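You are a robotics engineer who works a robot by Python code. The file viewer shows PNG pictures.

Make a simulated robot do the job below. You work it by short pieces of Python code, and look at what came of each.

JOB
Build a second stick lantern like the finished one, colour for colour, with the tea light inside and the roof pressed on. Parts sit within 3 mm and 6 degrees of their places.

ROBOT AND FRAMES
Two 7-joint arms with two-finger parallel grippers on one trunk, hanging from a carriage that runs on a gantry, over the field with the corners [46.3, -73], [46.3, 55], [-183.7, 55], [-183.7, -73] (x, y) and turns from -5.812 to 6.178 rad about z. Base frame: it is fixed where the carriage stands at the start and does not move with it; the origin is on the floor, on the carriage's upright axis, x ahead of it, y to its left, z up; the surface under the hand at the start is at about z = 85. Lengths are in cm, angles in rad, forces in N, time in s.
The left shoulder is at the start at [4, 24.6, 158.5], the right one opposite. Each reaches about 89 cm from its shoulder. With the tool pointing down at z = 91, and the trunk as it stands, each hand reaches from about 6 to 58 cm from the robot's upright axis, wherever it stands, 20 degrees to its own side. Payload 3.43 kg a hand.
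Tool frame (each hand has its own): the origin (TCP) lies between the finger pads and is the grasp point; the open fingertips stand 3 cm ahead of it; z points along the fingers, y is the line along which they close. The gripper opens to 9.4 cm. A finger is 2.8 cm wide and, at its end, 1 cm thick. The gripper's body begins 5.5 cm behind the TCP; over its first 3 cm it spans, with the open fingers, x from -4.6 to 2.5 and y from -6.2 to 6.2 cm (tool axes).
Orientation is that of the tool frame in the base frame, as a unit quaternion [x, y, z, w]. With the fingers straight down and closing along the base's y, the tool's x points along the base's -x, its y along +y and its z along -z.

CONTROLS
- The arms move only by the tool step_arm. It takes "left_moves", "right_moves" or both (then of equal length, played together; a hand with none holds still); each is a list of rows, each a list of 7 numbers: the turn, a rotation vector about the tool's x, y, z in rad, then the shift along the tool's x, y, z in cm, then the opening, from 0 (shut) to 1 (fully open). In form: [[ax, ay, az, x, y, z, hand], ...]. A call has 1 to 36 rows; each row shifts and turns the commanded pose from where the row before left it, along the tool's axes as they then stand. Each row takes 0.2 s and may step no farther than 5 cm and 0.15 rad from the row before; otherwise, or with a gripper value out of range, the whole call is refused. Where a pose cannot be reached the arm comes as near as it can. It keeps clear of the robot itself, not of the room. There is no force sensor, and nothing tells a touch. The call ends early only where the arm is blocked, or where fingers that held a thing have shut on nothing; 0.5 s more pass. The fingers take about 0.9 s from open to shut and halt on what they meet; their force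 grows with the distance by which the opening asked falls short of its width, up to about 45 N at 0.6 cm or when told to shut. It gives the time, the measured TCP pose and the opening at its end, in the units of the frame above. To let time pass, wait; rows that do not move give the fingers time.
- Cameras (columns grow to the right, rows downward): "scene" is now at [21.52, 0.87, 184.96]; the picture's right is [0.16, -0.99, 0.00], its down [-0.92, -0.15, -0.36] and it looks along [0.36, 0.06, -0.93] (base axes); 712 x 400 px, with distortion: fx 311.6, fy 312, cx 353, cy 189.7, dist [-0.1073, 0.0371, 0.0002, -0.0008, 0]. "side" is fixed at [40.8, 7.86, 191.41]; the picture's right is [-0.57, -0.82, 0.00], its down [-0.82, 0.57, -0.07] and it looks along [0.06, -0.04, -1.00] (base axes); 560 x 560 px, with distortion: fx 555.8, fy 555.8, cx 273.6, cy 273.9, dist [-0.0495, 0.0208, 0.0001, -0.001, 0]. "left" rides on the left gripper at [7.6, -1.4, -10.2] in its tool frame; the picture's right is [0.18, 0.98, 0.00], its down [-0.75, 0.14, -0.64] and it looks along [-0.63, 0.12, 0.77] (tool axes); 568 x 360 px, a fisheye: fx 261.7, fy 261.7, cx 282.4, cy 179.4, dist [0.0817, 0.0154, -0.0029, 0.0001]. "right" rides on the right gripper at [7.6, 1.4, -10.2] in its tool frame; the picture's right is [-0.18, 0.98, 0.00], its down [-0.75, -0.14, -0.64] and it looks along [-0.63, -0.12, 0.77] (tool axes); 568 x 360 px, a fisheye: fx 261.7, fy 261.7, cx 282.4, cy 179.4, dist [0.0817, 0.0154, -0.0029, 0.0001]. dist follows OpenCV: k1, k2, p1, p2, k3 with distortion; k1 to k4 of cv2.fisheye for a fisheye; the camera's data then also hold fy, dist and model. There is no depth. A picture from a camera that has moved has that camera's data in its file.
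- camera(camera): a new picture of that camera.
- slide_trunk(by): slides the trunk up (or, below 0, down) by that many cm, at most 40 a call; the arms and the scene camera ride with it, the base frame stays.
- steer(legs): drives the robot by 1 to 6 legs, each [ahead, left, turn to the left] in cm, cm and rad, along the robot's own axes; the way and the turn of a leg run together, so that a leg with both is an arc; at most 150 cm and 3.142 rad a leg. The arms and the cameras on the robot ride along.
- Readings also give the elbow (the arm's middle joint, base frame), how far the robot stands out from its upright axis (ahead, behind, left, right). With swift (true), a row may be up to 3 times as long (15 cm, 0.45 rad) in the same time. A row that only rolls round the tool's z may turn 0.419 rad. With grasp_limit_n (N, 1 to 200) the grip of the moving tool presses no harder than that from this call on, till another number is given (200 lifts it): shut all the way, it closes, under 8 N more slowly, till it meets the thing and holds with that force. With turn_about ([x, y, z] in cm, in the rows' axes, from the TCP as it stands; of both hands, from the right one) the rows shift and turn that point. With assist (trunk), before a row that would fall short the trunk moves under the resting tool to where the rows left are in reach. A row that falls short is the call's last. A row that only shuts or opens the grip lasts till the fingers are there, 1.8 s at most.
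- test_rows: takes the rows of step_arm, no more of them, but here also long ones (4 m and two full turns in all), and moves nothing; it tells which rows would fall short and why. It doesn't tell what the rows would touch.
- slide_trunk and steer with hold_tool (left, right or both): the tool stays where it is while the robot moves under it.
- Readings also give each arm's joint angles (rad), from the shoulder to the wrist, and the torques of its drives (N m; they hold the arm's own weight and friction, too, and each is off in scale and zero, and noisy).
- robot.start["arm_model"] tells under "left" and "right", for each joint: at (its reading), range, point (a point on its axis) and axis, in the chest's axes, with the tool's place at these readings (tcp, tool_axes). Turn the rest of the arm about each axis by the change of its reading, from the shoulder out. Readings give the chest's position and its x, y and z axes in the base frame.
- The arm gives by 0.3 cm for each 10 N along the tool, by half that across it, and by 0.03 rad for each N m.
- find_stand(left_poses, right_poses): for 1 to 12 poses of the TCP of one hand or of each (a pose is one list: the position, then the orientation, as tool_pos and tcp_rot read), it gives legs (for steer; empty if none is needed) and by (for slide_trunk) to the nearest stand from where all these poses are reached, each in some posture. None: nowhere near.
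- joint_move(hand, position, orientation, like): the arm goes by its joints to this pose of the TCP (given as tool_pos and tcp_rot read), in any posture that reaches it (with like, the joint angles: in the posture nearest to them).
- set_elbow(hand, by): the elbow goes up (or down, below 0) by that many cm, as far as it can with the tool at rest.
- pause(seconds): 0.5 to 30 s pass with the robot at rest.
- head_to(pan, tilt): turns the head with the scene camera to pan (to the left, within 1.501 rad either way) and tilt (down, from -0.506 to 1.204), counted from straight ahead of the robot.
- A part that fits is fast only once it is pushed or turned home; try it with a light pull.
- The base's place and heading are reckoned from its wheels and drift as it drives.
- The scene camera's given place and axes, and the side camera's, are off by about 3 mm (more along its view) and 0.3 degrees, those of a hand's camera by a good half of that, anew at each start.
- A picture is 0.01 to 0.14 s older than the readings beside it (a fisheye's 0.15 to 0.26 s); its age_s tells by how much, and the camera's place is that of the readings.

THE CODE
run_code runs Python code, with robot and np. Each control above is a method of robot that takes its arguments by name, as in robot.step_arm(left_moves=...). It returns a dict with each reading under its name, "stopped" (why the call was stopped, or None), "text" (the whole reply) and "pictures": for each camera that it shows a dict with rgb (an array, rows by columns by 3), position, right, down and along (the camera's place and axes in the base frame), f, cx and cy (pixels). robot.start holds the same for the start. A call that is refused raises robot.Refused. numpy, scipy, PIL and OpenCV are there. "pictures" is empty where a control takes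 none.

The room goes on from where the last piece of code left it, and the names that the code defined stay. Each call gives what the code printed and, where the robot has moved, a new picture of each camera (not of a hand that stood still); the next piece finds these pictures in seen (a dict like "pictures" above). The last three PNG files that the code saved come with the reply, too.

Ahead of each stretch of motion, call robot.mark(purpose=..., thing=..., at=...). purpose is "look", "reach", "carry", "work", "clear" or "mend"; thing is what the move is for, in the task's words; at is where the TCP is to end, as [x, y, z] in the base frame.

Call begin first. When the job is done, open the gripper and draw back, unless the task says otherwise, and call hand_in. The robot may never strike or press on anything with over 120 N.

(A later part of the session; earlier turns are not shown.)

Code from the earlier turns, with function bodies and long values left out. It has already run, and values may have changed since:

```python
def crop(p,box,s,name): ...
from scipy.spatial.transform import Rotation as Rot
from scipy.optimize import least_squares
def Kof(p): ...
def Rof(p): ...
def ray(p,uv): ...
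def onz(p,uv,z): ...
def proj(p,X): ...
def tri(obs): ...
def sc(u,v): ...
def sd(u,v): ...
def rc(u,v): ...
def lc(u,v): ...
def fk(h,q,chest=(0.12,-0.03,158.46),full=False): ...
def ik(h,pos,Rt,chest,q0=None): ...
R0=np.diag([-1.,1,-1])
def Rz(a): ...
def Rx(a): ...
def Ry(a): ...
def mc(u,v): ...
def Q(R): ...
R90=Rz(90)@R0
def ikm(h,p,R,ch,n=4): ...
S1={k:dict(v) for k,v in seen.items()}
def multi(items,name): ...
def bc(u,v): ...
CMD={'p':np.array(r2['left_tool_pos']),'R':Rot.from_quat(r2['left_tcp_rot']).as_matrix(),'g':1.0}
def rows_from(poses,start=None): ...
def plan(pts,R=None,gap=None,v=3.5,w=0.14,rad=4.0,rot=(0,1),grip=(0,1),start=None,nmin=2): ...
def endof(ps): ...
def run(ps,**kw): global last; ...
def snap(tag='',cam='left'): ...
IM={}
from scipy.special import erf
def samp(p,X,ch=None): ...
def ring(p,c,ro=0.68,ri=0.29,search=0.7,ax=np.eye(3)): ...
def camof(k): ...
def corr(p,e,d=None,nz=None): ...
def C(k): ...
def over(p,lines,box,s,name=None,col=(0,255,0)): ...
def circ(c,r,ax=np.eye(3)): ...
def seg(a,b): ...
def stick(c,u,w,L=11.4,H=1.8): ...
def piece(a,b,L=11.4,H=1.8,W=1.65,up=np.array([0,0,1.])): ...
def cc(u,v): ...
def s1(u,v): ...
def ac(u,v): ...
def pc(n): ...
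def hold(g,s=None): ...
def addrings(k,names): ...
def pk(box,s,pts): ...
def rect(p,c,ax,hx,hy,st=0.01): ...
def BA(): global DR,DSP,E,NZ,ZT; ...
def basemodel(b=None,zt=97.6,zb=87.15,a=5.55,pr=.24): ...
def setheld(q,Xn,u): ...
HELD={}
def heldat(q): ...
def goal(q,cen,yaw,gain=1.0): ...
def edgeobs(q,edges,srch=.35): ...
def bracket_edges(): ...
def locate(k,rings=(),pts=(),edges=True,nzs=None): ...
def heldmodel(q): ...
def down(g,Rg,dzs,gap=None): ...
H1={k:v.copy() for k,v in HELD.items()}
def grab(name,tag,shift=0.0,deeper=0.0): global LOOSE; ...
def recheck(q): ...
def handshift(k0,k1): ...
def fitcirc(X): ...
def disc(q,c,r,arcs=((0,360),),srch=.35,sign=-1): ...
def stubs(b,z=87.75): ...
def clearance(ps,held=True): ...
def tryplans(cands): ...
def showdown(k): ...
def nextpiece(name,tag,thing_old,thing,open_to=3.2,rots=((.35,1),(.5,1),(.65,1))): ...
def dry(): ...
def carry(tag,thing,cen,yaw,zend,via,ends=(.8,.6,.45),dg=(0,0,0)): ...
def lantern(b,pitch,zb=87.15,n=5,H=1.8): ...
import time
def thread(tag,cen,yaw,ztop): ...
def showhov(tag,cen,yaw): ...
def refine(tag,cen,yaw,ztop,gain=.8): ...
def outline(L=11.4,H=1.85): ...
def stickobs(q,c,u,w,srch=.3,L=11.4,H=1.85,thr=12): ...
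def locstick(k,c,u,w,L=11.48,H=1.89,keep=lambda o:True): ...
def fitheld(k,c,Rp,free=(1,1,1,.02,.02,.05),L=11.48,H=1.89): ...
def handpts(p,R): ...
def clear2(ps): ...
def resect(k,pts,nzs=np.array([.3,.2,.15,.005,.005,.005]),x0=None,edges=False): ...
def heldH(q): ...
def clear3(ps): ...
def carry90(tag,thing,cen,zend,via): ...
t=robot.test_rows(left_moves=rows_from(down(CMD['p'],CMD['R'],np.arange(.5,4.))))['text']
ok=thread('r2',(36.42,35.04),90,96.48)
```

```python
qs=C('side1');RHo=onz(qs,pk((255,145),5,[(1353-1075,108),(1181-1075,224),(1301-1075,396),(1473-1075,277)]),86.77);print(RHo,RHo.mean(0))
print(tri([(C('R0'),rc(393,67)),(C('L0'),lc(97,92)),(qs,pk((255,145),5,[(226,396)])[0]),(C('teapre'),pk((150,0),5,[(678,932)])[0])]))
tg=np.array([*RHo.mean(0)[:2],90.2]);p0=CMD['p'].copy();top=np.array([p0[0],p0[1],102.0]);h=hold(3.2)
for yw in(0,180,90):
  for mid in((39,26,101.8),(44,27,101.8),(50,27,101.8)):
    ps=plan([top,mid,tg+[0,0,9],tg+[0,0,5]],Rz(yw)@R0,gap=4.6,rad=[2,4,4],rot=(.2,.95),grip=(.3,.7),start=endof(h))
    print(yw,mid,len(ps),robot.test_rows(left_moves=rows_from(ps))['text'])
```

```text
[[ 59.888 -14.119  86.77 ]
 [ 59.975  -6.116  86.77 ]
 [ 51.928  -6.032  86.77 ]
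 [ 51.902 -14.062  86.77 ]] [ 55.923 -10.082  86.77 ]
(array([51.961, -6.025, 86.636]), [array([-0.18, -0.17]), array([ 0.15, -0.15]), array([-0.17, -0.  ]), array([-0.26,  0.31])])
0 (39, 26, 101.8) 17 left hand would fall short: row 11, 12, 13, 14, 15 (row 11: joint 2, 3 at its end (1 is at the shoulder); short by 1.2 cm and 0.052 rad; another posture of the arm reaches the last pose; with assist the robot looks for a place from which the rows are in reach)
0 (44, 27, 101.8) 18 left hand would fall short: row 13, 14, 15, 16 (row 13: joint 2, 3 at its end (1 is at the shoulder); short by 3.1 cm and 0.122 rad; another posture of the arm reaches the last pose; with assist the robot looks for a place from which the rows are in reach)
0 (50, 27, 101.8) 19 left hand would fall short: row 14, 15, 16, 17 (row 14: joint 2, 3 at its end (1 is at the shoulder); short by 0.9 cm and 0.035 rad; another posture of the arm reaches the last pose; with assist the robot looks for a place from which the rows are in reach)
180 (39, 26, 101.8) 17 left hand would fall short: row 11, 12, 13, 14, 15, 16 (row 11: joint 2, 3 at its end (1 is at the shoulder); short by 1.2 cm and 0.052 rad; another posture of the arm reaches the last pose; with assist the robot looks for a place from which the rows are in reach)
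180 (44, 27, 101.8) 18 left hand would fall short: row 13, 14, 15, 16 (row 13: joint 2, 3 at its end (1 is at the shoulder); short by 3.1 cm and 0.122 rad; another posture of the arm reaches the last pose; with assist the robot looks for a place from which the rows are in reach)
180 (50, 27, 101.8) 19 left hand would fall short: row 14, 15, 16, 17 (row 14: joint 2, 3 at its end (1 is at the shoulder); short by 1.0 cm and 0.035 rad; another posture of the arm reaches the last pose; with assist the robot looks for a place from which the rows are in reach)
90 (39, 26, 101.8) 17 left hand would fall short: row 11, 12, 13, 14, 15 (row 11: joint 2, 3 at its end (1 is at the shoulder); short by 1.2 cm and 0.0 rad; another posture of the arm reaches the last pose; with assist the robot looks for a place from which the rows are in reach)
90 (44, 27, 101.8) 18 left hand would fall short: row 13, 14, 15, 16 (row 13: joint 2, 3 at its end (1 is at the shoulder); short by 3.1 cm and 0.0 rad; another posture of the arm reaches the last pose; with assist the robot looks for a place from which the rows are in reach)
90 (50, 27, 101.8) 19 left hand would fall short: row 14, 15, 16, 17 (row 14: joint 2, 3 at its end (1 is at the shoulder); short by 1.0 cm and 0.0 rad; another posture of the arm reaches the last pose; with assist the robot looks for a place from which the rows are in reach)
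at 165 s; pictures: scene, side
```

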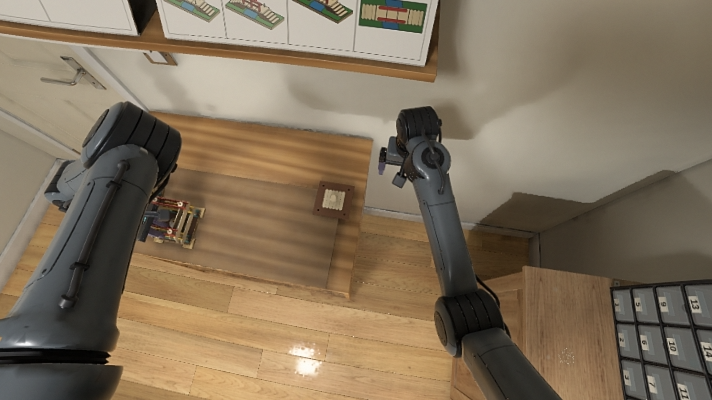

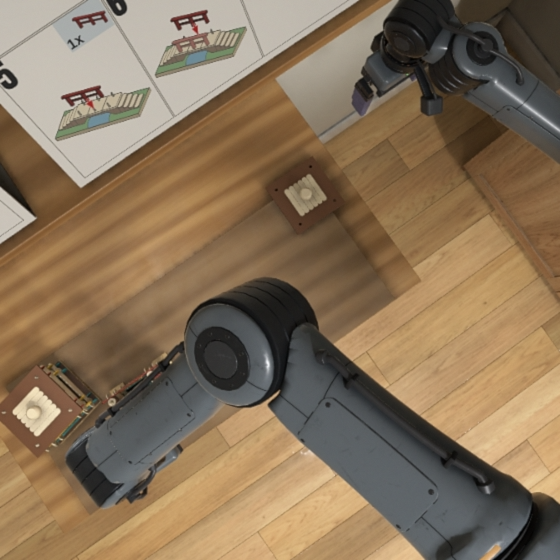

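```python
for yw in(0,90):
  for mids in([(44,25,101.8),(58,14,93)],[(44,25,101.8),(56,12,92)],[(42,25,101.8),(52,14,94)]):
    ps=plan([top,*mids,tg+[0,2,4],tg+[0,0,3]],Rz(yw)@R0,gap=4.6,rad=[2,4,4,2],rot=(.2,.95),grip=(.3,.7),start=endof(h),v=3)
    print(yw,mids,len(ps),robot.test_rows(left_moves=rows_from(ps))['text'][:100])
ch=np.array(last['chest position'])
for a in((40,22,102),(45,16,101)):
  qa,e=ik('left',np.array(a),R90,ch,last['left_joint angles'])
  for yw in(0,90):
    qb,e2=ik('left',tg+[0,0,8],Rz(yw)@R0,ch,[.3,0,-.4,1.3,.3 if yw==0 else 1.1,-1.5,0 if yw==0 else .7])
    print(a,yw,qa,e,qb,e2)
    for t in np.linspace(0,1,9):
        p,R,J=fk('left',qa+(qb-qa)*t,ch,True);print('   ',p.round(0),R[:,2].round(1),'wrist',J[5].round(0),'elbow',J[3].round(0))
```

```text
0 [(44, 25, 101.8), (58, 14, 93)] 21 left hand would fall short: row 20 (row 20: the arm would meet the robot's body; short by 2.4 cm and
0 [(44, 25, 101.8), (56, 12, 92)] 21 left hand would fall short: row 18, 19, 20 (row 18: joint 2, 3 at its end (1 is at the shoulder); sh
0 [(42, 25, 101.8), (52, 14, 94)] 20 left hand would fall short: row 17, 18, 19 (row 17: joint 2, 3 at its end (1 is at the shoulder); sh
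90 [(44, 25, 101.8), (58, 14, 93)] 21 left hand would fall short: row 18, 19, 20 (row 18: joint 2, 3 at its end (1 is at the shoulder); sh
90 [(44, 25, 101.8), (56, 12, 92)] 21 left hand would fall short: row 18, 19, 20 (row 18: joint 2, 3 at its end (1 is at the shoulder); sh
90 [(42, 25, 101.8), (52, 14, 94)] 20 left hand would fall short: row 17, 18, 19 (row 17: joint 2, 3 at its end (1 is at the shoulder); sh
(40, 22, 102) 0 [ 1.541 -0.152  2.256  1.795  0.898 -0.171 -1.593] 6.525096116112836e-05 [ 0.311 -0.084 -0.309  1.3    0.317 -1.625  0.003] 1.7328048292746366e-05
    [ 40.  22. 102.] [-0. -0. -1.] wrist [ 40.  22. 121.] elbow [ 42.  -0. 147.]
    [ 42.  37. 107.] [ 0.1  0.4 -0.9] wrist [ 40.  30. 125.] elbow [ 41.   1. 142.]
    [ 47.  46. 116.] [ 0.3  0.6 -0.8] wrist [ 42.  35. 130.] elbow [ 40.   1. 138.]
    [ 55.  47. 124.] [ 0.5  0.6 -0.6] wrist [ 46.  35. 136.] elbow [ 38.   1. 134.]
    [ 65.  41. 129.] [ 0.7  0.5 -0.5] wrist [ 52.  32. 139.] elbow [ 36.   1. 131.]
    [ 72.  30. 127.] [ 0.7  0.3 -0.6] wrist [ 57.  24. 138.] elbow [ 33.   1. 127.]
    [ 73.  15. 120.] [ 0.6  0.1 -0.8] wrist [ 61.  14. 134.] elbow [ 30.   0. 124.]
    [ 68.   1. 109.] [ 0.4 -0.  -0.9] wrist [ 61.   2. 127.] elbow [ 26.  -0. 121.]
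    [ 56. -10.  98.] [ 0.  0. -1.] wrist [ 56. -10. 117.] elbow [ 21.  -1. 118.]
(40, 22, 102) 90 [ 1.541 -0.152  2.256  1.795  0.898 -0.171 -1.593] 6.525096116112836e-05 [ 0.415 -0.172 -0.363  1.121  1.129 -1.567  0.842] 5.193337857439016e-05
    [ 40.  22. 102.] [-0. -0. -1.] wrist [ 40.  22. 121.] elbow [ 42.  -0. 147.]
    [ 44.  34. 107.] [ 0.1  0.3 -1. ] wrist [ 41.  29. 125.] elbow [ 41.   0. 143.]
    [ 50.  41. 114.] [ 0.3  0.4 -0.9] wrist [ 44.  33. 130.] elbow [ 40.   0. 139.]
    [ 57.  41. 120.] [ 0.4  0.5 -0.8] wrist [ 49.  32. 135.] elbow [ 39.   0. 136.]
    [ 65.  35. 123.] [ 0.6  0.4 -0.7] wrist [ 54.  28. 137.] elbow [ 37.  -0. 132.]
    [ 70.  25. 121.] [ 0.6  0.2 -0.8] wrist [ 59.  21. 136.] elbow [ 35.  -1. 129.]
    [ 71.  13. 115.] [ 0.5  0.1 -0.9] wrist [ 61.  11. 132.] elbow [ 32.  -2. 126.]
    [ 66.   0. 107.] [ 0.3  0.  -1. ] wrist [ 61.   0. 125.] elbow [ 28.  -3. 123.]
    [ 56. -10.  98.] [ 0. -0. -1.] wrist [ 56. -10. 117.] elbow [ 24.  -4. 120.]
(45, 16, 101) 0 [ 1.57  -0.271  2.331  1.715  0.815 -0.1   -1.404] 8.475221441213242e-05 [ 0.311 -0.084 -0.309  1.3    0.317 -1.625  0.003] 1.7328048292746366e-05
    [ 45.  16. 101.] [-0. -0. -1.] wrist [ 45.  16. 120.] elbow [ 41.  -4. 147.]
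    [ 48.  31. 105.] [ 0.2  0.3 -0.9] wrist [ 45.  25. 123.] elbow [ 41.  -3. 143.]
    [ 53.  41. 113.] [ 0.3  0.5 -0.8] wrist [ 46.  31. 128.] elbow [ 40.  -2. 139.]
    [ 59.  43. 121.] [ 0.5  0.6 -0.6] wrist [ 49.  32. 133.] elbow [ 38.  -1. 135.]
    [ 67.  38. 126.] [ 0.7  0.5 -0.5] wrist [ 54.  29. 137.] elbow [ 36.  -1. 131.]
    [ 73.  27. 125.] [ 0.8  0.2 -0.6] wrist [ 59.  23. 137.] elbow [ 34.  -1. 127.]
    [ 74.  14. 119.] [ 0.6  0.  -0.8] wrist [ 62.  13. 133.] elbow [ 30.  -1. 124.]
    [ 68.   0. 109.] [ 0.4 -0.1 -0.9] wrist [ 61.   2. 126.] elbow [ 26.  -1. 121.]
    [ 56. -10.  98.] [ 0.  0. -1.] wrist [ 56. -10. 117.] elbow [ 21.  -1. 118.]
(45, 16, 101) 90 [ 1.57  -0.271  2.331  1.715  0.815 -0.1   -1.404] 8.475221441213242e-05 [ 0.415 -0.172 -0.363  1.121  1.129 -1.567  0.842] 5.193337857439016e-05
    [ 45.  16. 101.] [-0. -0. -1.] wrist [ 45.  16. 120.] elbow [ 41.  -4. 147.]
    [ 49.  28. 105.] [ 0.2  0.2 -1. ] wrist [ 46.  24. 123.] elbow [ 41.  -3. 143.]
    [ 54.  35. 111.] [ 0.3  0.4 -0.9] wrist [ 48.  28. 128.] elbow [ 40.  -3. 140.]
    [ 61.  36. 117.] [ 0.5  0.4 -0.8] wrist [ 52.  29. 132.] elbow [ 39.  -2. 136.]
    [ 67.  32. 121.] [ 0.6  0.3 -0.8] wrist [ 56.  25. 135.] elbow [ 37.  -2. 133.]
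    [ 71.  23. 120.] [ 0.6  0.2 -0.8] wrist [ 60.  19. 135.] elbow [ 35.  -3. 129.]
    [ 71.  11. 115.] [ 0.5  0.1 -0.9] wrist [ 62.  10. 131.] elbow [ 32.  -3. 126.]
    [ 66.  -0. 107.] [ 0.3 -0.  -1. ] wrist [ 61.  -0. 125.] elbow [ 28.  -4. 123.]
    [ 56. -10.  98.] [ 0. -0. -1.] wrist [ 56. -10. 117.] elbow [ 24.  -4. 120.]
at 165 s; pictures: scene, side
```

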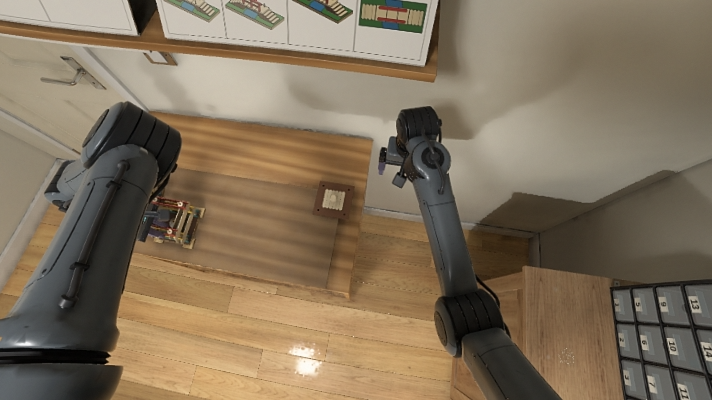

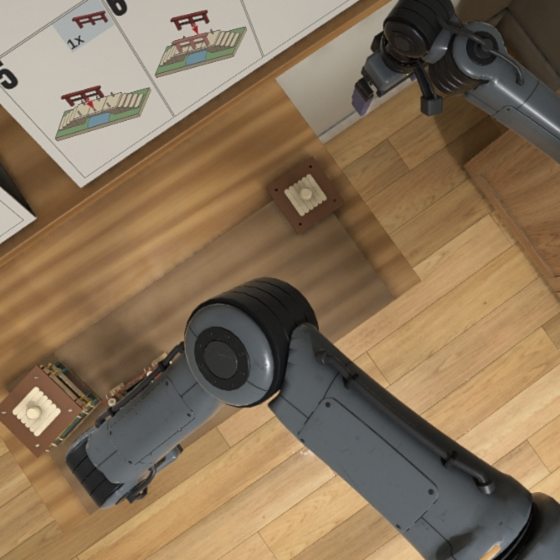

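```python
def Jac(q):
    p,R=fk('left',q,ch);J=np.zeros((6,7))
    for i in range(7):
        d=q.copy();d[i]+=1e-5;p2,R2=fk('left',d,ch);J[:,i]=np.r_[p2-p,30*Rot.from_matrix(R2@R.T).as_rotvec()]/1e-5
    return J
def swivel(P_,R_):
    q,e=ik('left',np.array(P_,float),R_,ch,last['left_joint angles']);Qs=[q];prev=None
    for i in range(250):
        n=np.linalg.svd(Jac(q))[2][-1]
        if prev is None:
            if fk('left',q+.01*n,ch,True)[2][3][2]>fk('left',q,ch,True)[2][3][2]: n=-n
        elif n@prev<0: n=-n
        prev=n;q=q+.06*n
        p,R=fk('left',q,ch);q=q+np.linalg.pinv(Jac(q))@np.r_[np.array(P_)-p,30*Rot.from_matrix(R_@R.T).as_rotvec()];Qs.append(q)
        if q[2]<.3: break
    Qs=np.array(Qs);return Qs
for P_ in((40,22,100),(43,20,96),(47,16,95),(50,12,94),(53,8,94),(55,12,94)):
    Qs=swivel(P_,R90);print(P_,'min',Qs.min(0),'max',Qs.max(0),'elbow z',fk('left',Qs[0],ch,True)[2][3][2].round(1),fk('left',Qs[-1],ch,True)[2][3][2].round(1))
```

```text
(40, 22, 100) min [ 0.083 -0.343  0.279  1.253  0.867 -1.466 -3.096] max [ 1.503  0.508  2.282  1.747  4.353 -0.182 -1.128] elbow z 145.3 120.7
(43, 20, 96) min [ 0.289 -0.361  0.283  1.283  0.779 -1.549 -1.445] max [ 1.444  0.064  2.347  1.589  1.913 -0.139 -0.623] elbow z 143.1 118.1
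(47, 16, 95) min [ 0.307 -0.411  0.272  1.272  0.721 -1.446 -1.323] max [ 1.448 -0.047  2.392  1.491  1.556 -0.06  -0.209] elbow z 143.2 118.2
(50, 12, 94) min [ 0.354 -0.451  0.282  1.196  0.67  -1.349 -1.224] max [ 1.443 -0.132  2.435  1.398  1.412  0.011 -0.014] elbow z 143.0 119.0
(53, 8, 94) min [ 0.427 -0.48   0.277  1.099  0.638 -1.275 -1.136] max [ 1.449 -0.193  2.468  1.31   1.351  0.092  0.094] elbow z 143.1 120.4
(55, 12, 94) min [ 0.467 -0.345  0.291  0.972  0.674 -1.326 -1.159] max [ 1.419 -0.107  2.442  1.185  1.286  0.153  0.224] elbow z 142.1 120.8
at 165 s; pictures: none, as the robot has not moved
```

```python
ps=tryplans([plan([top,(39.5,26,101.8),(55,14,94)],R90,gap=4.6,rad=[2,4],grip=(.4,.8),start=endof(h))])
cl=clearance(ps,False);print(cl);assert cl>.6
robot.mark(purpose="clear",thing="second red wall piece",at=top.round(1).tolist())
k=next(i for i,x in enumerate(ps) if x[0][2]>100.8)+1
run(h+ps[:k]);snap('r2top')
robot.mark(purpose="reach",thing="roof",at=tg.round(1).tolist())
run(ps[k:])
last=robot.set_elbow(hand='left',by=-24);print(last['text'])
crop(IM['r2top'],(130,0,380,220),5,'a.png')
p=snap('side_r','side');crop(p,(95,345,210,460),9,'b.png')
```

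```text
11 every row is in reach
1.12
t 166.5 n 3 cmd [ 37.003  32.204 101.922] err [0.017 0.086 0.238] rot [0.001 0.001 0.005] gap 3.21 stopped None
   q [1.482, 0.106, 2.171, 1.651, 0.984, -0.134, -1.738] tau [10.67, 1.07, -6.61, -0.1, 0.14, 0.0, 0.08] chest [4.07, -21.81, 149.57]
t 168.8 n 9 cmd [55. 14. 94.] err [ 0.16  0.19 -0.04] rot [0.003 0.003 0.   ] gap 4.57 stopped None
   q [1.37, -0.164, 2.328, 1.136, 0.766, 0.119, -1.103] tau [13.92, -0.49, -4.92, -1.49, -0.03, -0.21, -0.02] chest [4.09, -21.82, 149.57]
time: 171.8
left_tool_pos: [55.16, 14.17, 93.96]
left_tcp_rot: [0.707, -0.707, -0.002, 0.0]
left_finger_gap: 4.57
left_joint angles: [0.529, -0.112, 0.405, 0.984, 1.192, -1.253, 0.091]
left_joint torques: [11.25, 0.79, -2.15, 6.04, -0.07, 0.11, -0.04]
left_elbow: [27.52, 0.13, 121.92]
left hand out of reach, approached as far as the arm can: row 1
right_tool_pos: [60.36, -27.87, 105.92]
right_tcp_rot: [-0.001, 1.0, -0.001, 0.0]
right_finger_gap: 9.4
right_joint angles: [0.492, -0.166, -0.297, 1.237, 0.0, -1.754, 0.339]
right_joint torques: [20.69, -9.72, 0.52, 12.82, 0.0, 0.03, -0.21]
right_elbow: [26.35, -40.1, 121.65]
trunk travel left (down, up): [-64.8, 13.3]
robot x, y, heading: [4.28, -21.83, 0.002]
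stands out: [61.3, 9.4, 40.6, 31.2]
chest position: [4.1, -21.82, 149.56]
chest axes: [[1.0, 0.0014, 0.0001], [-0.0014, 1.0, 0.0], [-0.0001, 0.0, 1.0]]
head pan, tilt: [0.157, 1.201]
at 172 s; pictures: scene, left, side, a.png, b.png
```

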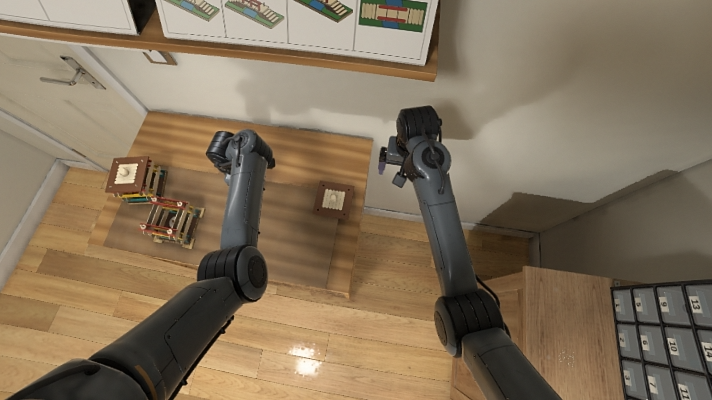

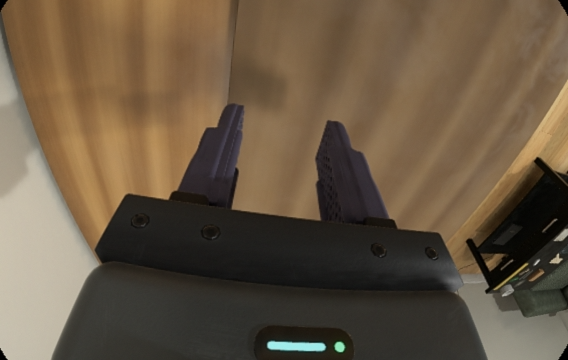

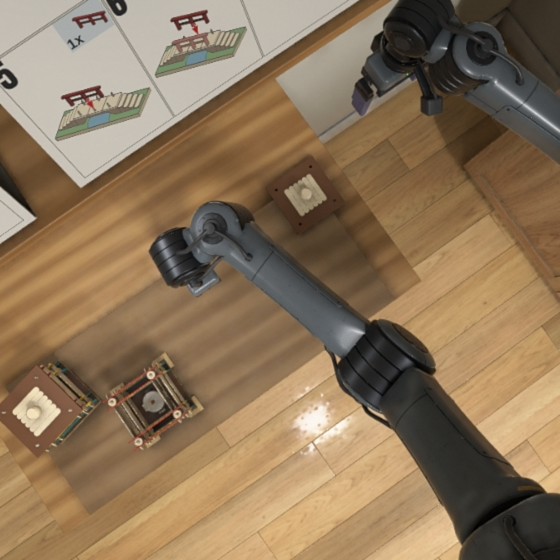

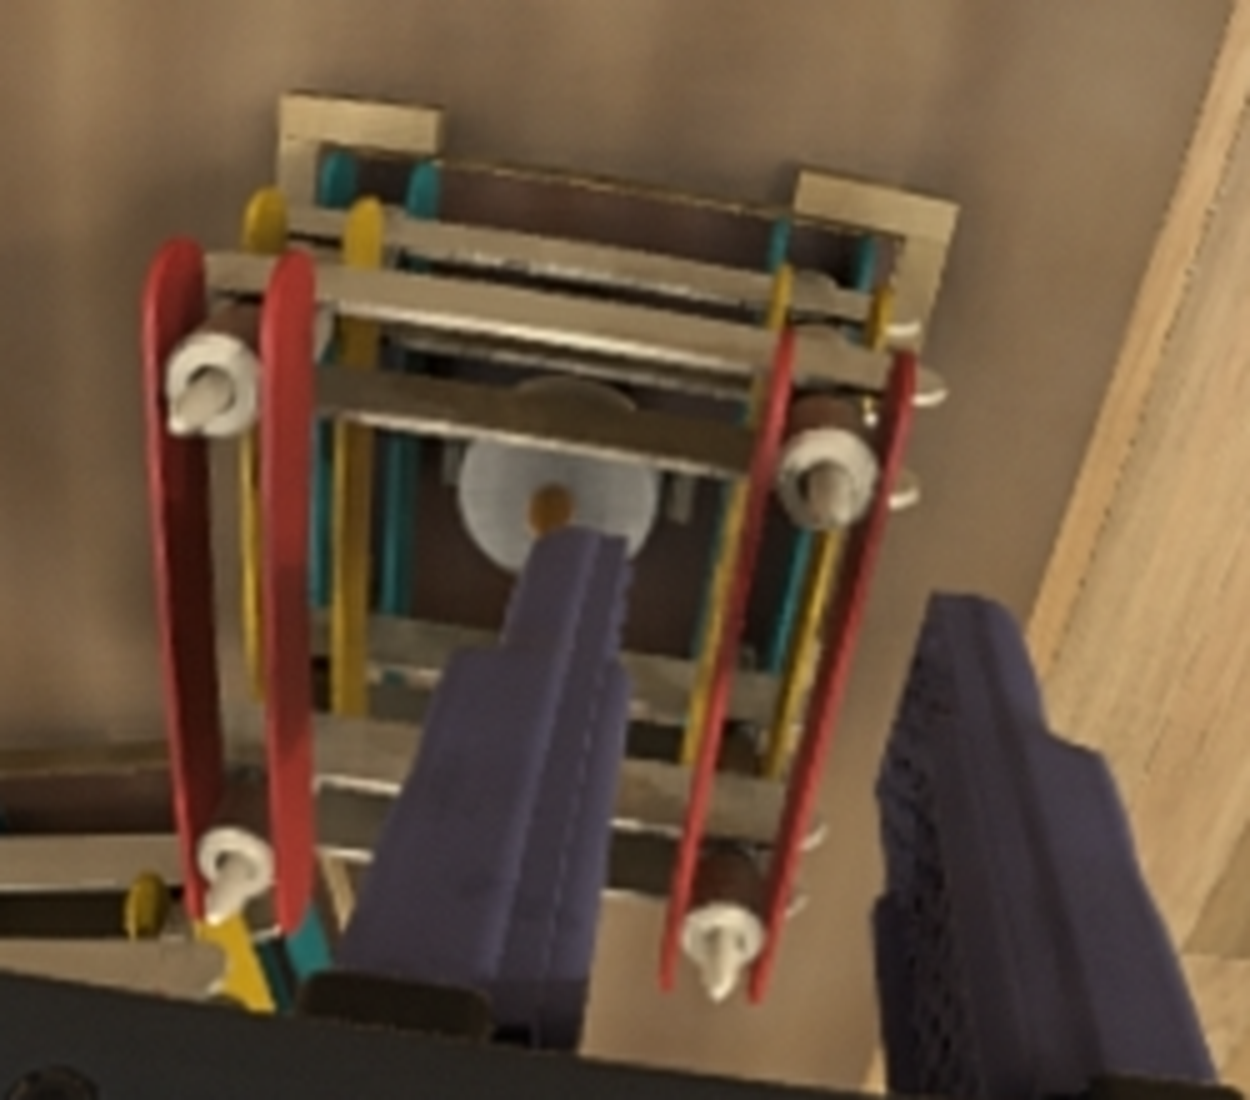

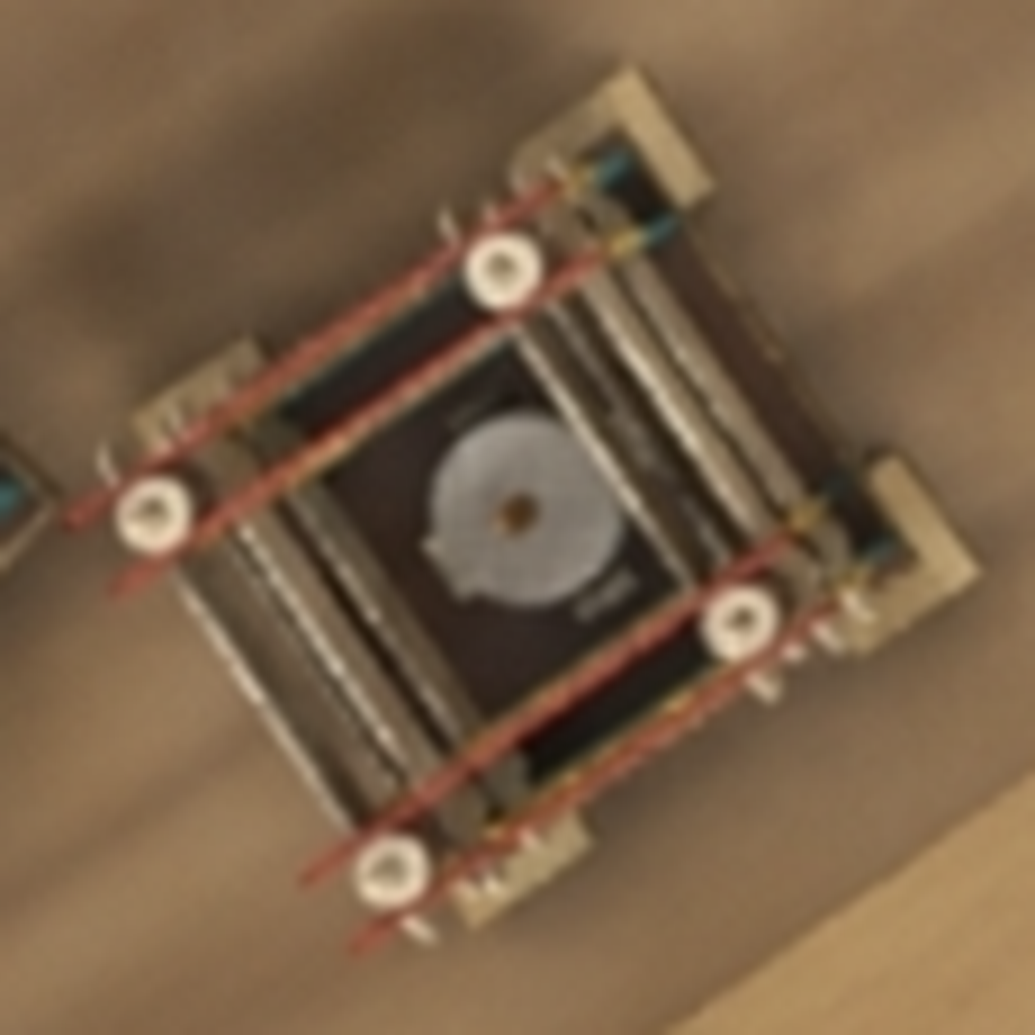

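```python
Rr=Rz(-.45)@R0
ps=plan([(55.5,0,96),tg+[0,-.2,4.8]],Rr,gap=4.6,rad=6,rot=(0,.95))
seq=ps+[(tg,Rr,.5),(tg+[0,0,5],Rr,0),(np.array([48,14,103.]),R90,0),(np.array([40.3,34.8,102.6]),R90,0),(np.array([40.3,34.8,99.5]),R90,0)]
print(robot.test_rows(left_moves=rows_from(seq))['text'])
ps=tryplans([ps]);run(ps);time.sleep(.3);p=snap('roofpre');crop(p,(150,0,430,230),5.5,'a.png')
```

```text
every row is in reach
14 every row is in reach
t 175.0 n 14 cmd [ 55.923 -10.282  95.   ] err [0.067 0.052 0.09 ] rot [-0.002 -0.004 -0.004] gap 4.57 stopped None
   q [0.377, -0.204, -0.269, 1.086, 0.887, -1.463, -0.571] tau [9.86, -6.91, -0.59, 6.56, -0.03, 0.1, 0.02] chest [4.09, -21.82, 149.62]
at 175 s; pictures: scene, left, side, a.png
```

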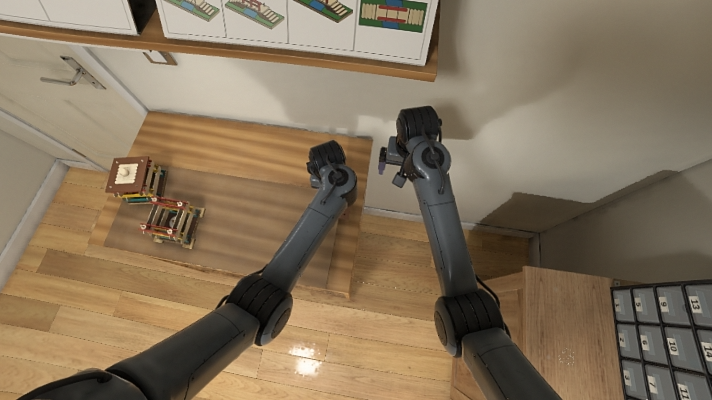

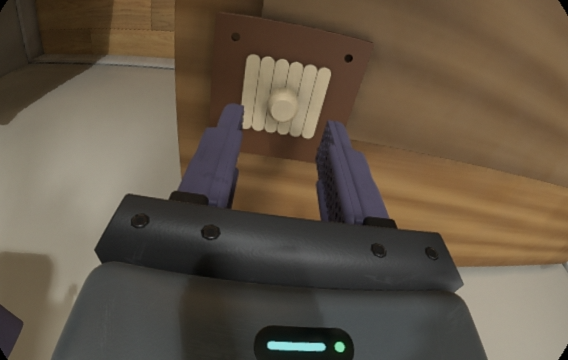

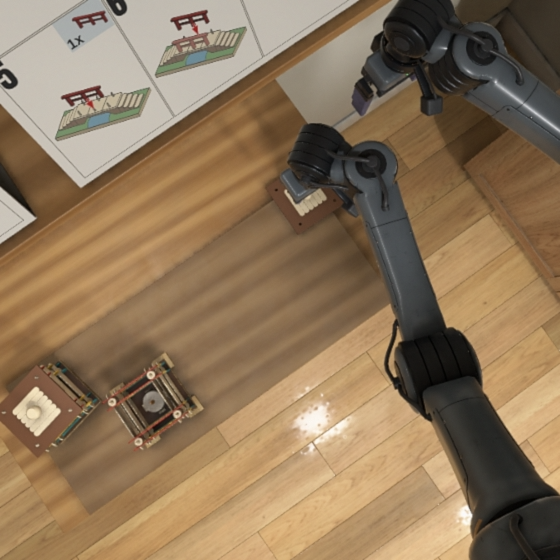

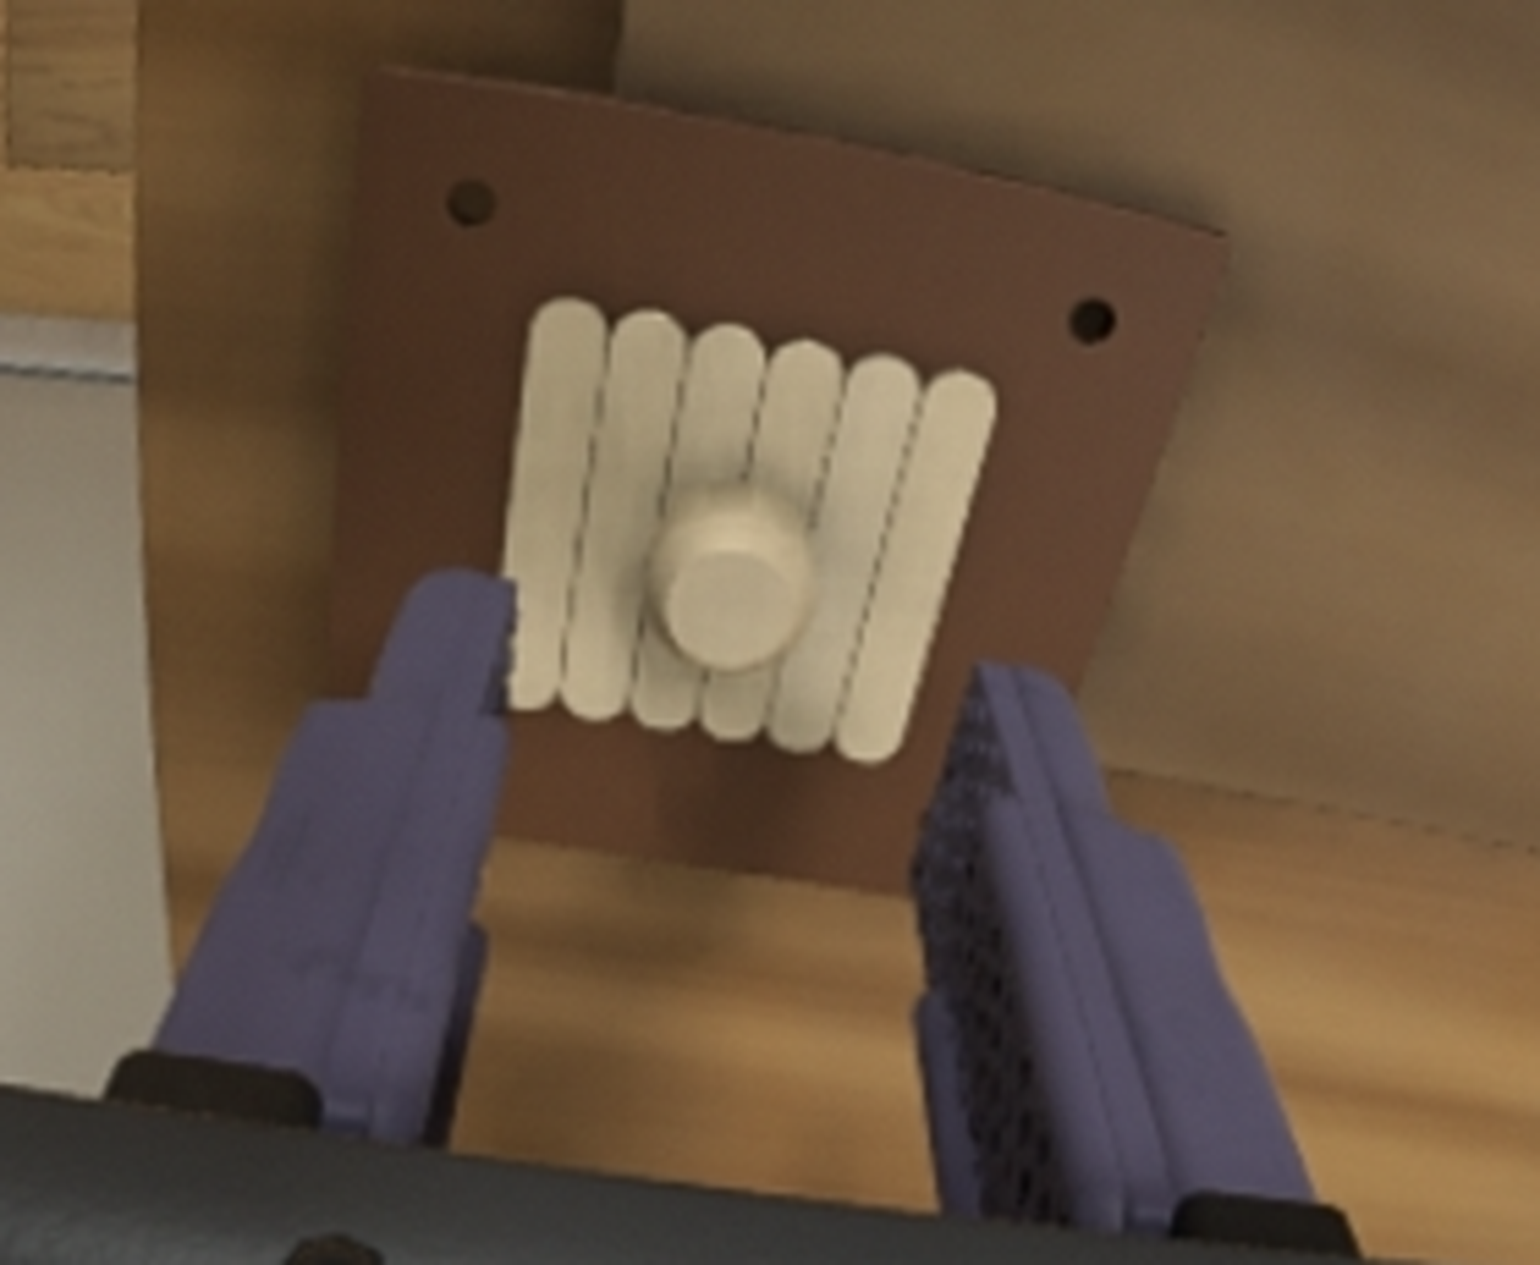

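```python
def hole(q,c,r=.27):
    st=.02;g=np.arange(-.6,.601,st);G=np.stack(np.meshgrid(g,g,indexing='ij'),-1);X=np.array(c)+np.concatenate([G,0*G[...,:1]],-1)
    I=samp(q,X)[...,0];m=np.linalg.norm(G,axis=-1)<.58
    def f(a): return a[4]+(a[5]-a[4])*.5*(1+erf((np.linalg.norm(G[m]-a[:2],axis=1)-a[2])/a[3]))-I[m]
    s=least_squares(f,[0,0,r,.06,I[30,30],np.median(I)]).x;X=np.array(c)+[s[0],s[1],0];return X,proj(q,X),s[2]
q=C('roofpre');hu=[hole(q,X) for X in onz(q,pk((150,0),5.5,[(472,202),(1093,321)]),86.6)];print(hu)
for z in(86.4,86.6,86.8):
    X=onz(q,[x[1] for x in hu],z);d=X[1]-X[0];print(z,np.linalg.norm(d),X.mean(0)+4*np.array([d[1],-d[0],0])/8,np.degrees(np.arctan2(-d[0],d[1])))
    print('   corners',onz(q,pk((150,0),5.5,[(369,64),(1229,237),(490,835),(905,898)]),z).ravel())
for z in(88.6,89,89.4): print('knob top',z,fitcirc(onz(q,pk((150,0),5.5,[(662,608),(727,670),(792,612),(730,550)]),z)))
print('knob belly',np.linalg.norm(np.diff(onz(q,pk((150,0),5.5,[(650,570),(815,585)]),88),axis=0)))
print('sticks',onz(q,pk((150,0),5.5,[(570,296),(962,369),(868,764)]),86.8))
ref=q['position']+Rof(q)@(H1['n']+3*H1['u']);ud=Rof(q)@H1['u'];print('ref',ref,ref-CMD['p'],np.degrees(np.arctan2(ud[1],ud[0])),ud)
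multi([(IM['LB'],(20,0,130,80),8),(S1['right'],(380,0,490,70),8)],'a.png')
```

```text
[(array([ 51.838, -14.084,  86.6  ]), array([235.049,  36.625]), np.float64(0.3023723290229543)), (array([51.889, -6.045, 86.6  ]), array([348.203,  57.869]), np.float64(0.2939686142057382))]
86.4 8.124373765734152 [ 55.964 -10.077  86.4  ] -0.36947470894320716
   corners [ 50.292 -15.53   86.4    50.427  -4.541  86.4    61.476 -13.017  86.4    61.548  -6.192  86.4  ]
86.6 8.038942875062453 [ 55.883 -10.091  86.6  ] -0.3694747089432083
   corners [ 50.27  -15.487  86.6    50.404  -4.613  86.6    61.337 -13.     86.6    61.408  -6.247  86.6  ]
86.8 7.95351198439075 [ 55.802 -10.105  86.8  ] -0.36947470894320955
   corners [ 50.249 -15.443  86.8    50.381  -4.685  86.8    61.199 -12.983  86.8    61.268  -6.301  86.8  ]
knob top 88.6 [ 56.006 -10.113   0.832]
knob top 89 [ 55.822 -10.144   0.812]
knob top 89.4 [ 55.638 -10.174   0.793]
knob belly 2.1490999578359977
sticks [[ 52.79  -12.684  86.8  ]
 [ 52.842  -7.594  86.8  ]
 [ 58.933  -7.462  86.8  ]]
ref [ 55.962 -10.138  93.235] [ 0.039  0.144 -1.765] -0.7326582591459542 [ 1.    -0.013 -0.002]
at 175 s; pictures: a.png
```

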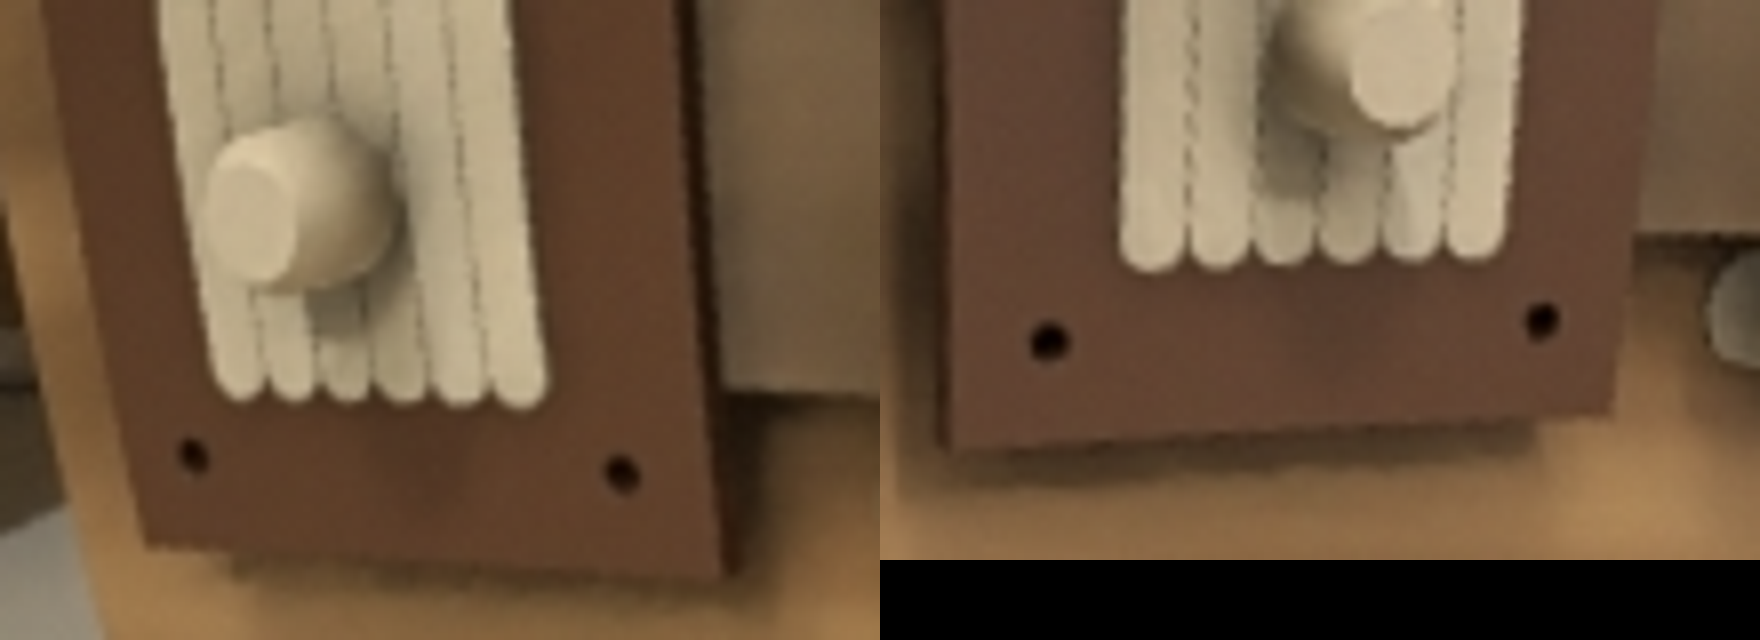

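```python
ps=tryplans([plan([CMD['p']+[0,.02,-5.0]],Rz(.3)@CMD['R'],v=2.2)])
run(ps+hold(0,endof(ps)),grasp_limit_n=40);time.sleep(.3);snap('roofgrip');q=C('roofgrip')
def roofpose(q,guess):
    hu=[hole(q,X) for X in guess];uv=[x[1] for x in hu];z=guess[0][2]
    X=onz(q,uv,z);d=np.linalg.norm(X[1]-X[0]);z2=q['position'][2]+(z-q['position'][2])*8/d
    X=onz(q,uv,z2);print('holes',uv,X,[x[2] for x in hu]);return X,uv
RX,RUV=roofpose(q,[(51.82,-14.07,86.68),(51.88,-6.07,86.68)])
def roofmodel(X):
    w=(X[1]-X[0])/8;u=np.cross(w,[0,0,1]);c=X.mean(0)+4*u;a=5.45
    cs=[c+a*(i*u+j*w) for i,j in((1,1),(1,-1),(-1,-1),(-1,1),(1,1))]
    return [(circ(c+4*(i*u+j*w),.29),(0,255,255)) for i in(1,-1) for j in(1,-1)]+[(seg(cs[i],cs[i+1]),(0,255,255)) for i in range(4)]
over(q,roofmodel(RX),(150,20,440,230),5.5,'a.png')
```

```text
4 every row is in reach
t 178.2 n 5 cmd [ 55.923 -10.262  90.   ] err [0.207 0.022 0.24 ] rot [0.002 0.002 0.001] gap 2.05 stopped None
   q [0.351, -0.15, -0.229, 1.005, 0.316, -1.375, -0.047] tau [9.72, -5.8, -0.45, 7.02, -0.05, -0.06, -0.02] chest [4.09, -21.82, 149.53]
holes [array([220.115,  50.238]), array([367.469,  79.457])] [[ 51.773 -14.147  86.807]
 [ 51.851  -6.148  86.807]] [np.float64(0.31045581175406095), np.float64(0.2900610843689206)]
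at 178 s; pictures: scene, left, side, a.png
```

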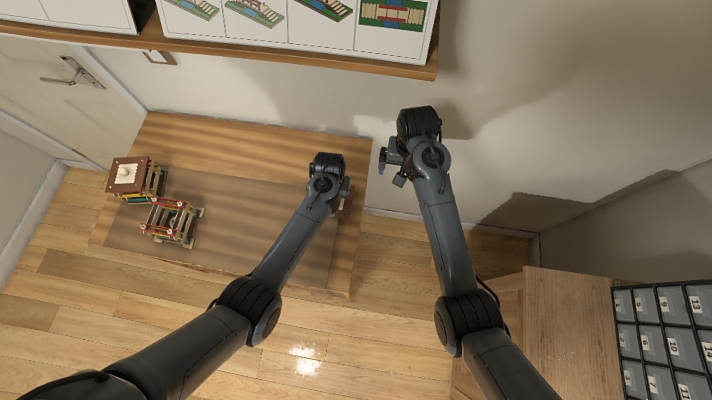

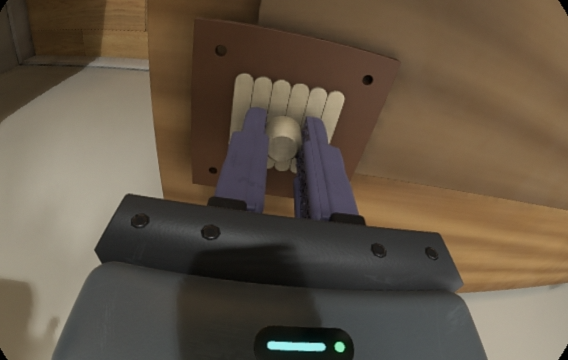

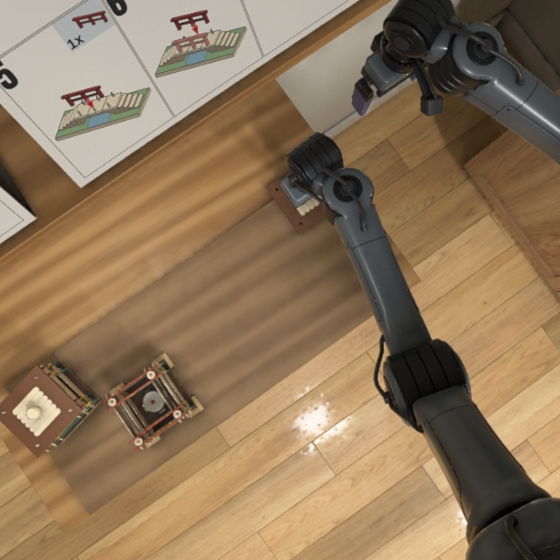

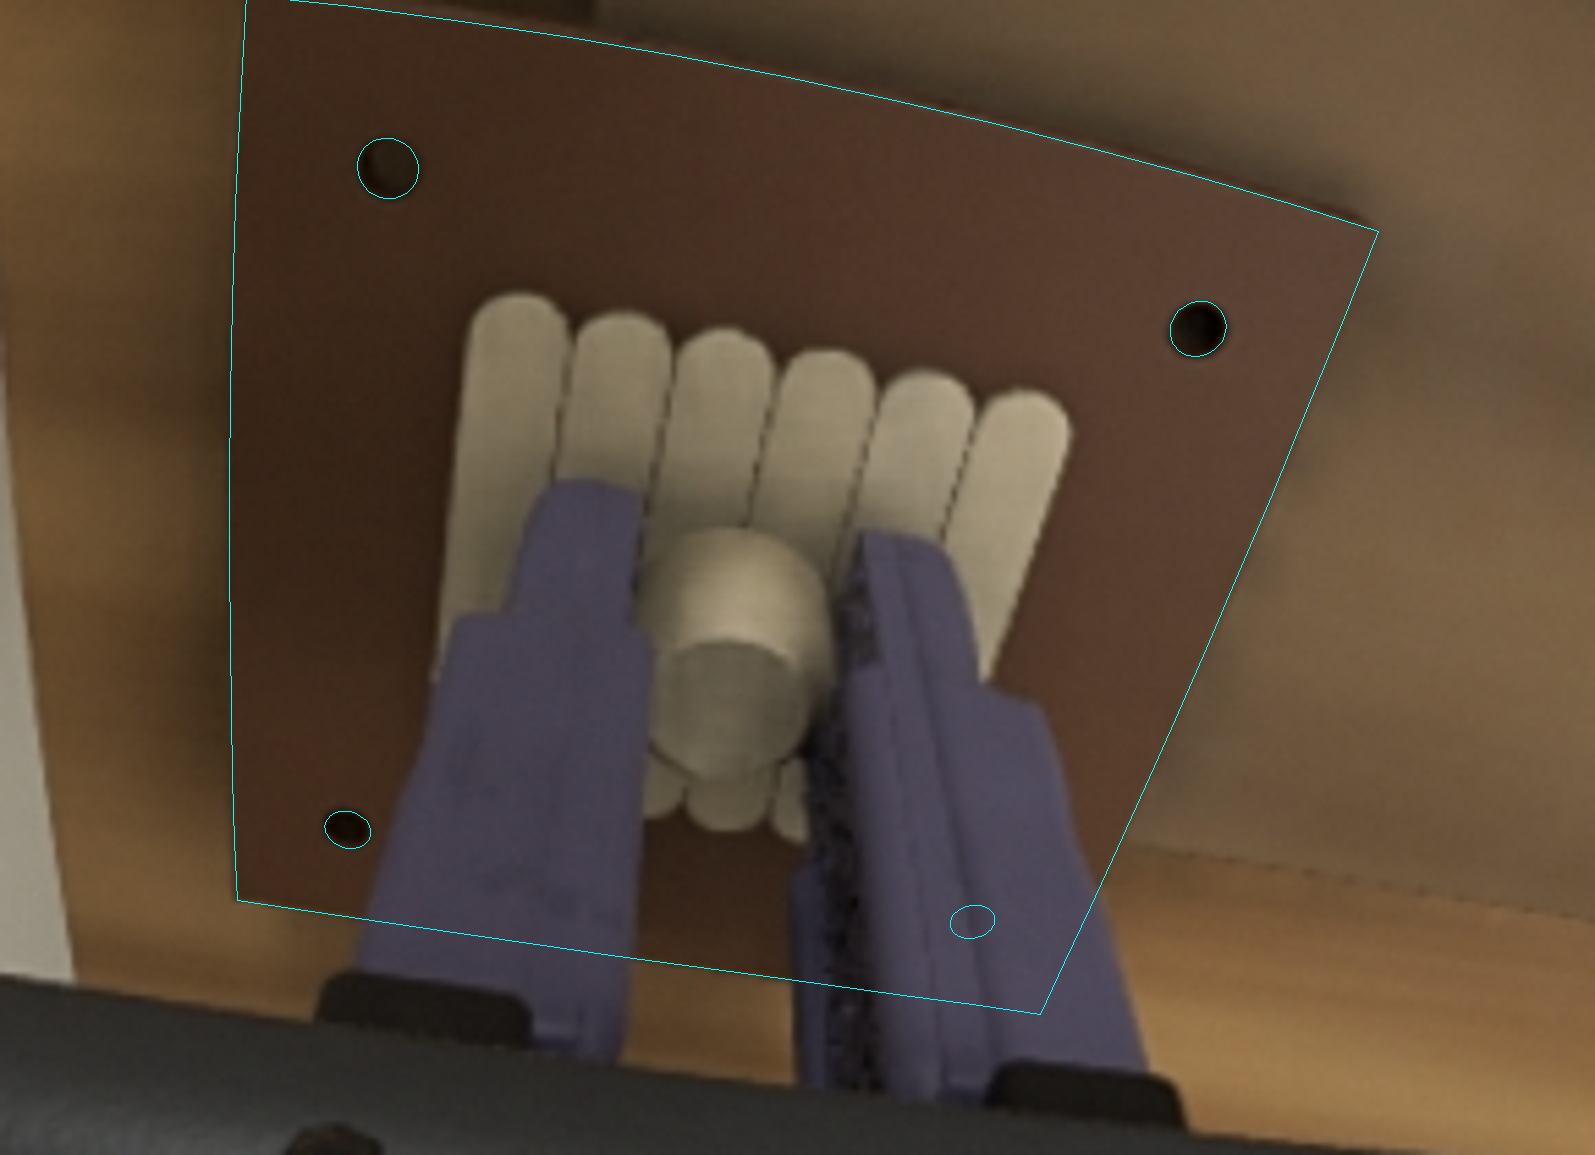

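```python
qs=C('side_r')
print('red rings (side cam)',np.array([ring(qs,[40.36+i,34.93+j,96.52],search=.3)[0] for i in(4,-4) for j in(4,-4)]))
qq=locate('r2top');print('tips (hand cam)',onz(qq,pk((130,0),5,[(179,424),(214,916),(831,520),(716,993)]),97.7))
q=C('roofgrip');w=(RX[1]-RX[0])/8;u=np.cross(w,[0,0,1]);setheld(q,RX.mean(0),u);ROOFC=(RX-q['position'])@Rof(q)
cen=(40.36,34.93)
g,Rg=goal(q,np.array([*cen,99.05]),90);print(g)
refoff=Rof(q)@(HELD['n']+4*HELD['u']-H1['n']-4*H1['u']);print('roof centre vs first piece centre',refoff)
g[:2]=np.array(cen)-(Rz(90)@refoff)[:2]-[-.07,1.25];print(g)
p0=CMD['p'].copy();zc=g[2]+.7
ps=tryplans([plan([p0+[0,0,4],(45,17,zc),(g[0],g[1]-2.5,zc),g],Rg,rad=[3,5,2],rot=(.05,e)) for e in(.5,.4)])
robot.mark(purpose="carry",thing="roof",at=[round(g[0],1),round(g[1],1),100.4])
run(ps);time.sleep(.5);snap('roofhov');q=locate('roofhov');goal(q,np.array([*cen,99.05]),90)
X,uv=roofpose(q,q['position']+ROOFC@Rof(q).T);B=[*cen,0]
over(q,basemodel()+roofmodel(X),(150,0,440,230),5.5,'a.png')
```

```text
red rings (side cam) [[44.388 38.821 96.52 ]
 [44.411 30.831 96.52 ]
 [36.372 38.889 96.52 ]
 [36.43  30.882 96.52 ]]
locate r2top 22 edges [] nz [ 0.114  0.13  -0.023] [ 2.555 -2.393  0.047] rms 0.45
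tips (hand cam) [[44.353 30.877 97.7  ]
 [44.374 38.847 97.7  ]
 [36.384 30.86  97.7  ]
 [36.411 38.903 97.7  ]]
held centre [ 55.812 -10.186  86.807] off [ 15.452 -45.116 -12.243] yaw off -90.56 pitch 0.0
[ 40.435  35.042 102.243]
roof centre vs first piece centre [-1.215  0.003 -1.596]
[ 40.433  34.895 102.243]
27 every row is in reach
t 184.0 n 27 cmd [ 40.433  34.895 102.243] err [0.207 0.085 0.267] rot [ 0.001 -0.001 -0.004] gap 2.05 stopped None
   q [0.117, 0.293, 0.466, 1.491, 0.92, -1.827, 0.162] tau [5.45, 12.93, 1.07, 6.99, 0.1, -0.11, 0.05] chest [4.09, -21.83, 149.6]
locate roofhov 12 edges [] nz [-0.08   0.036  0.025] [ 0.8    1.894 -1.627] rms 1.05
held centre [40.704 34.943 99.069] off [0.344 0.013 0.019] yaw off -0.28 pitch 0.3
holes [array([220.178,  50.296]), array([367.236,  80.047])] [[44.684 30.93  99.039]
 [36.684 31.    99.039]] [np.float64(0.28679100941367436), np.float64(0.3098329428223607)]
at 184 s; pictures: scene, left, side, a.png
```

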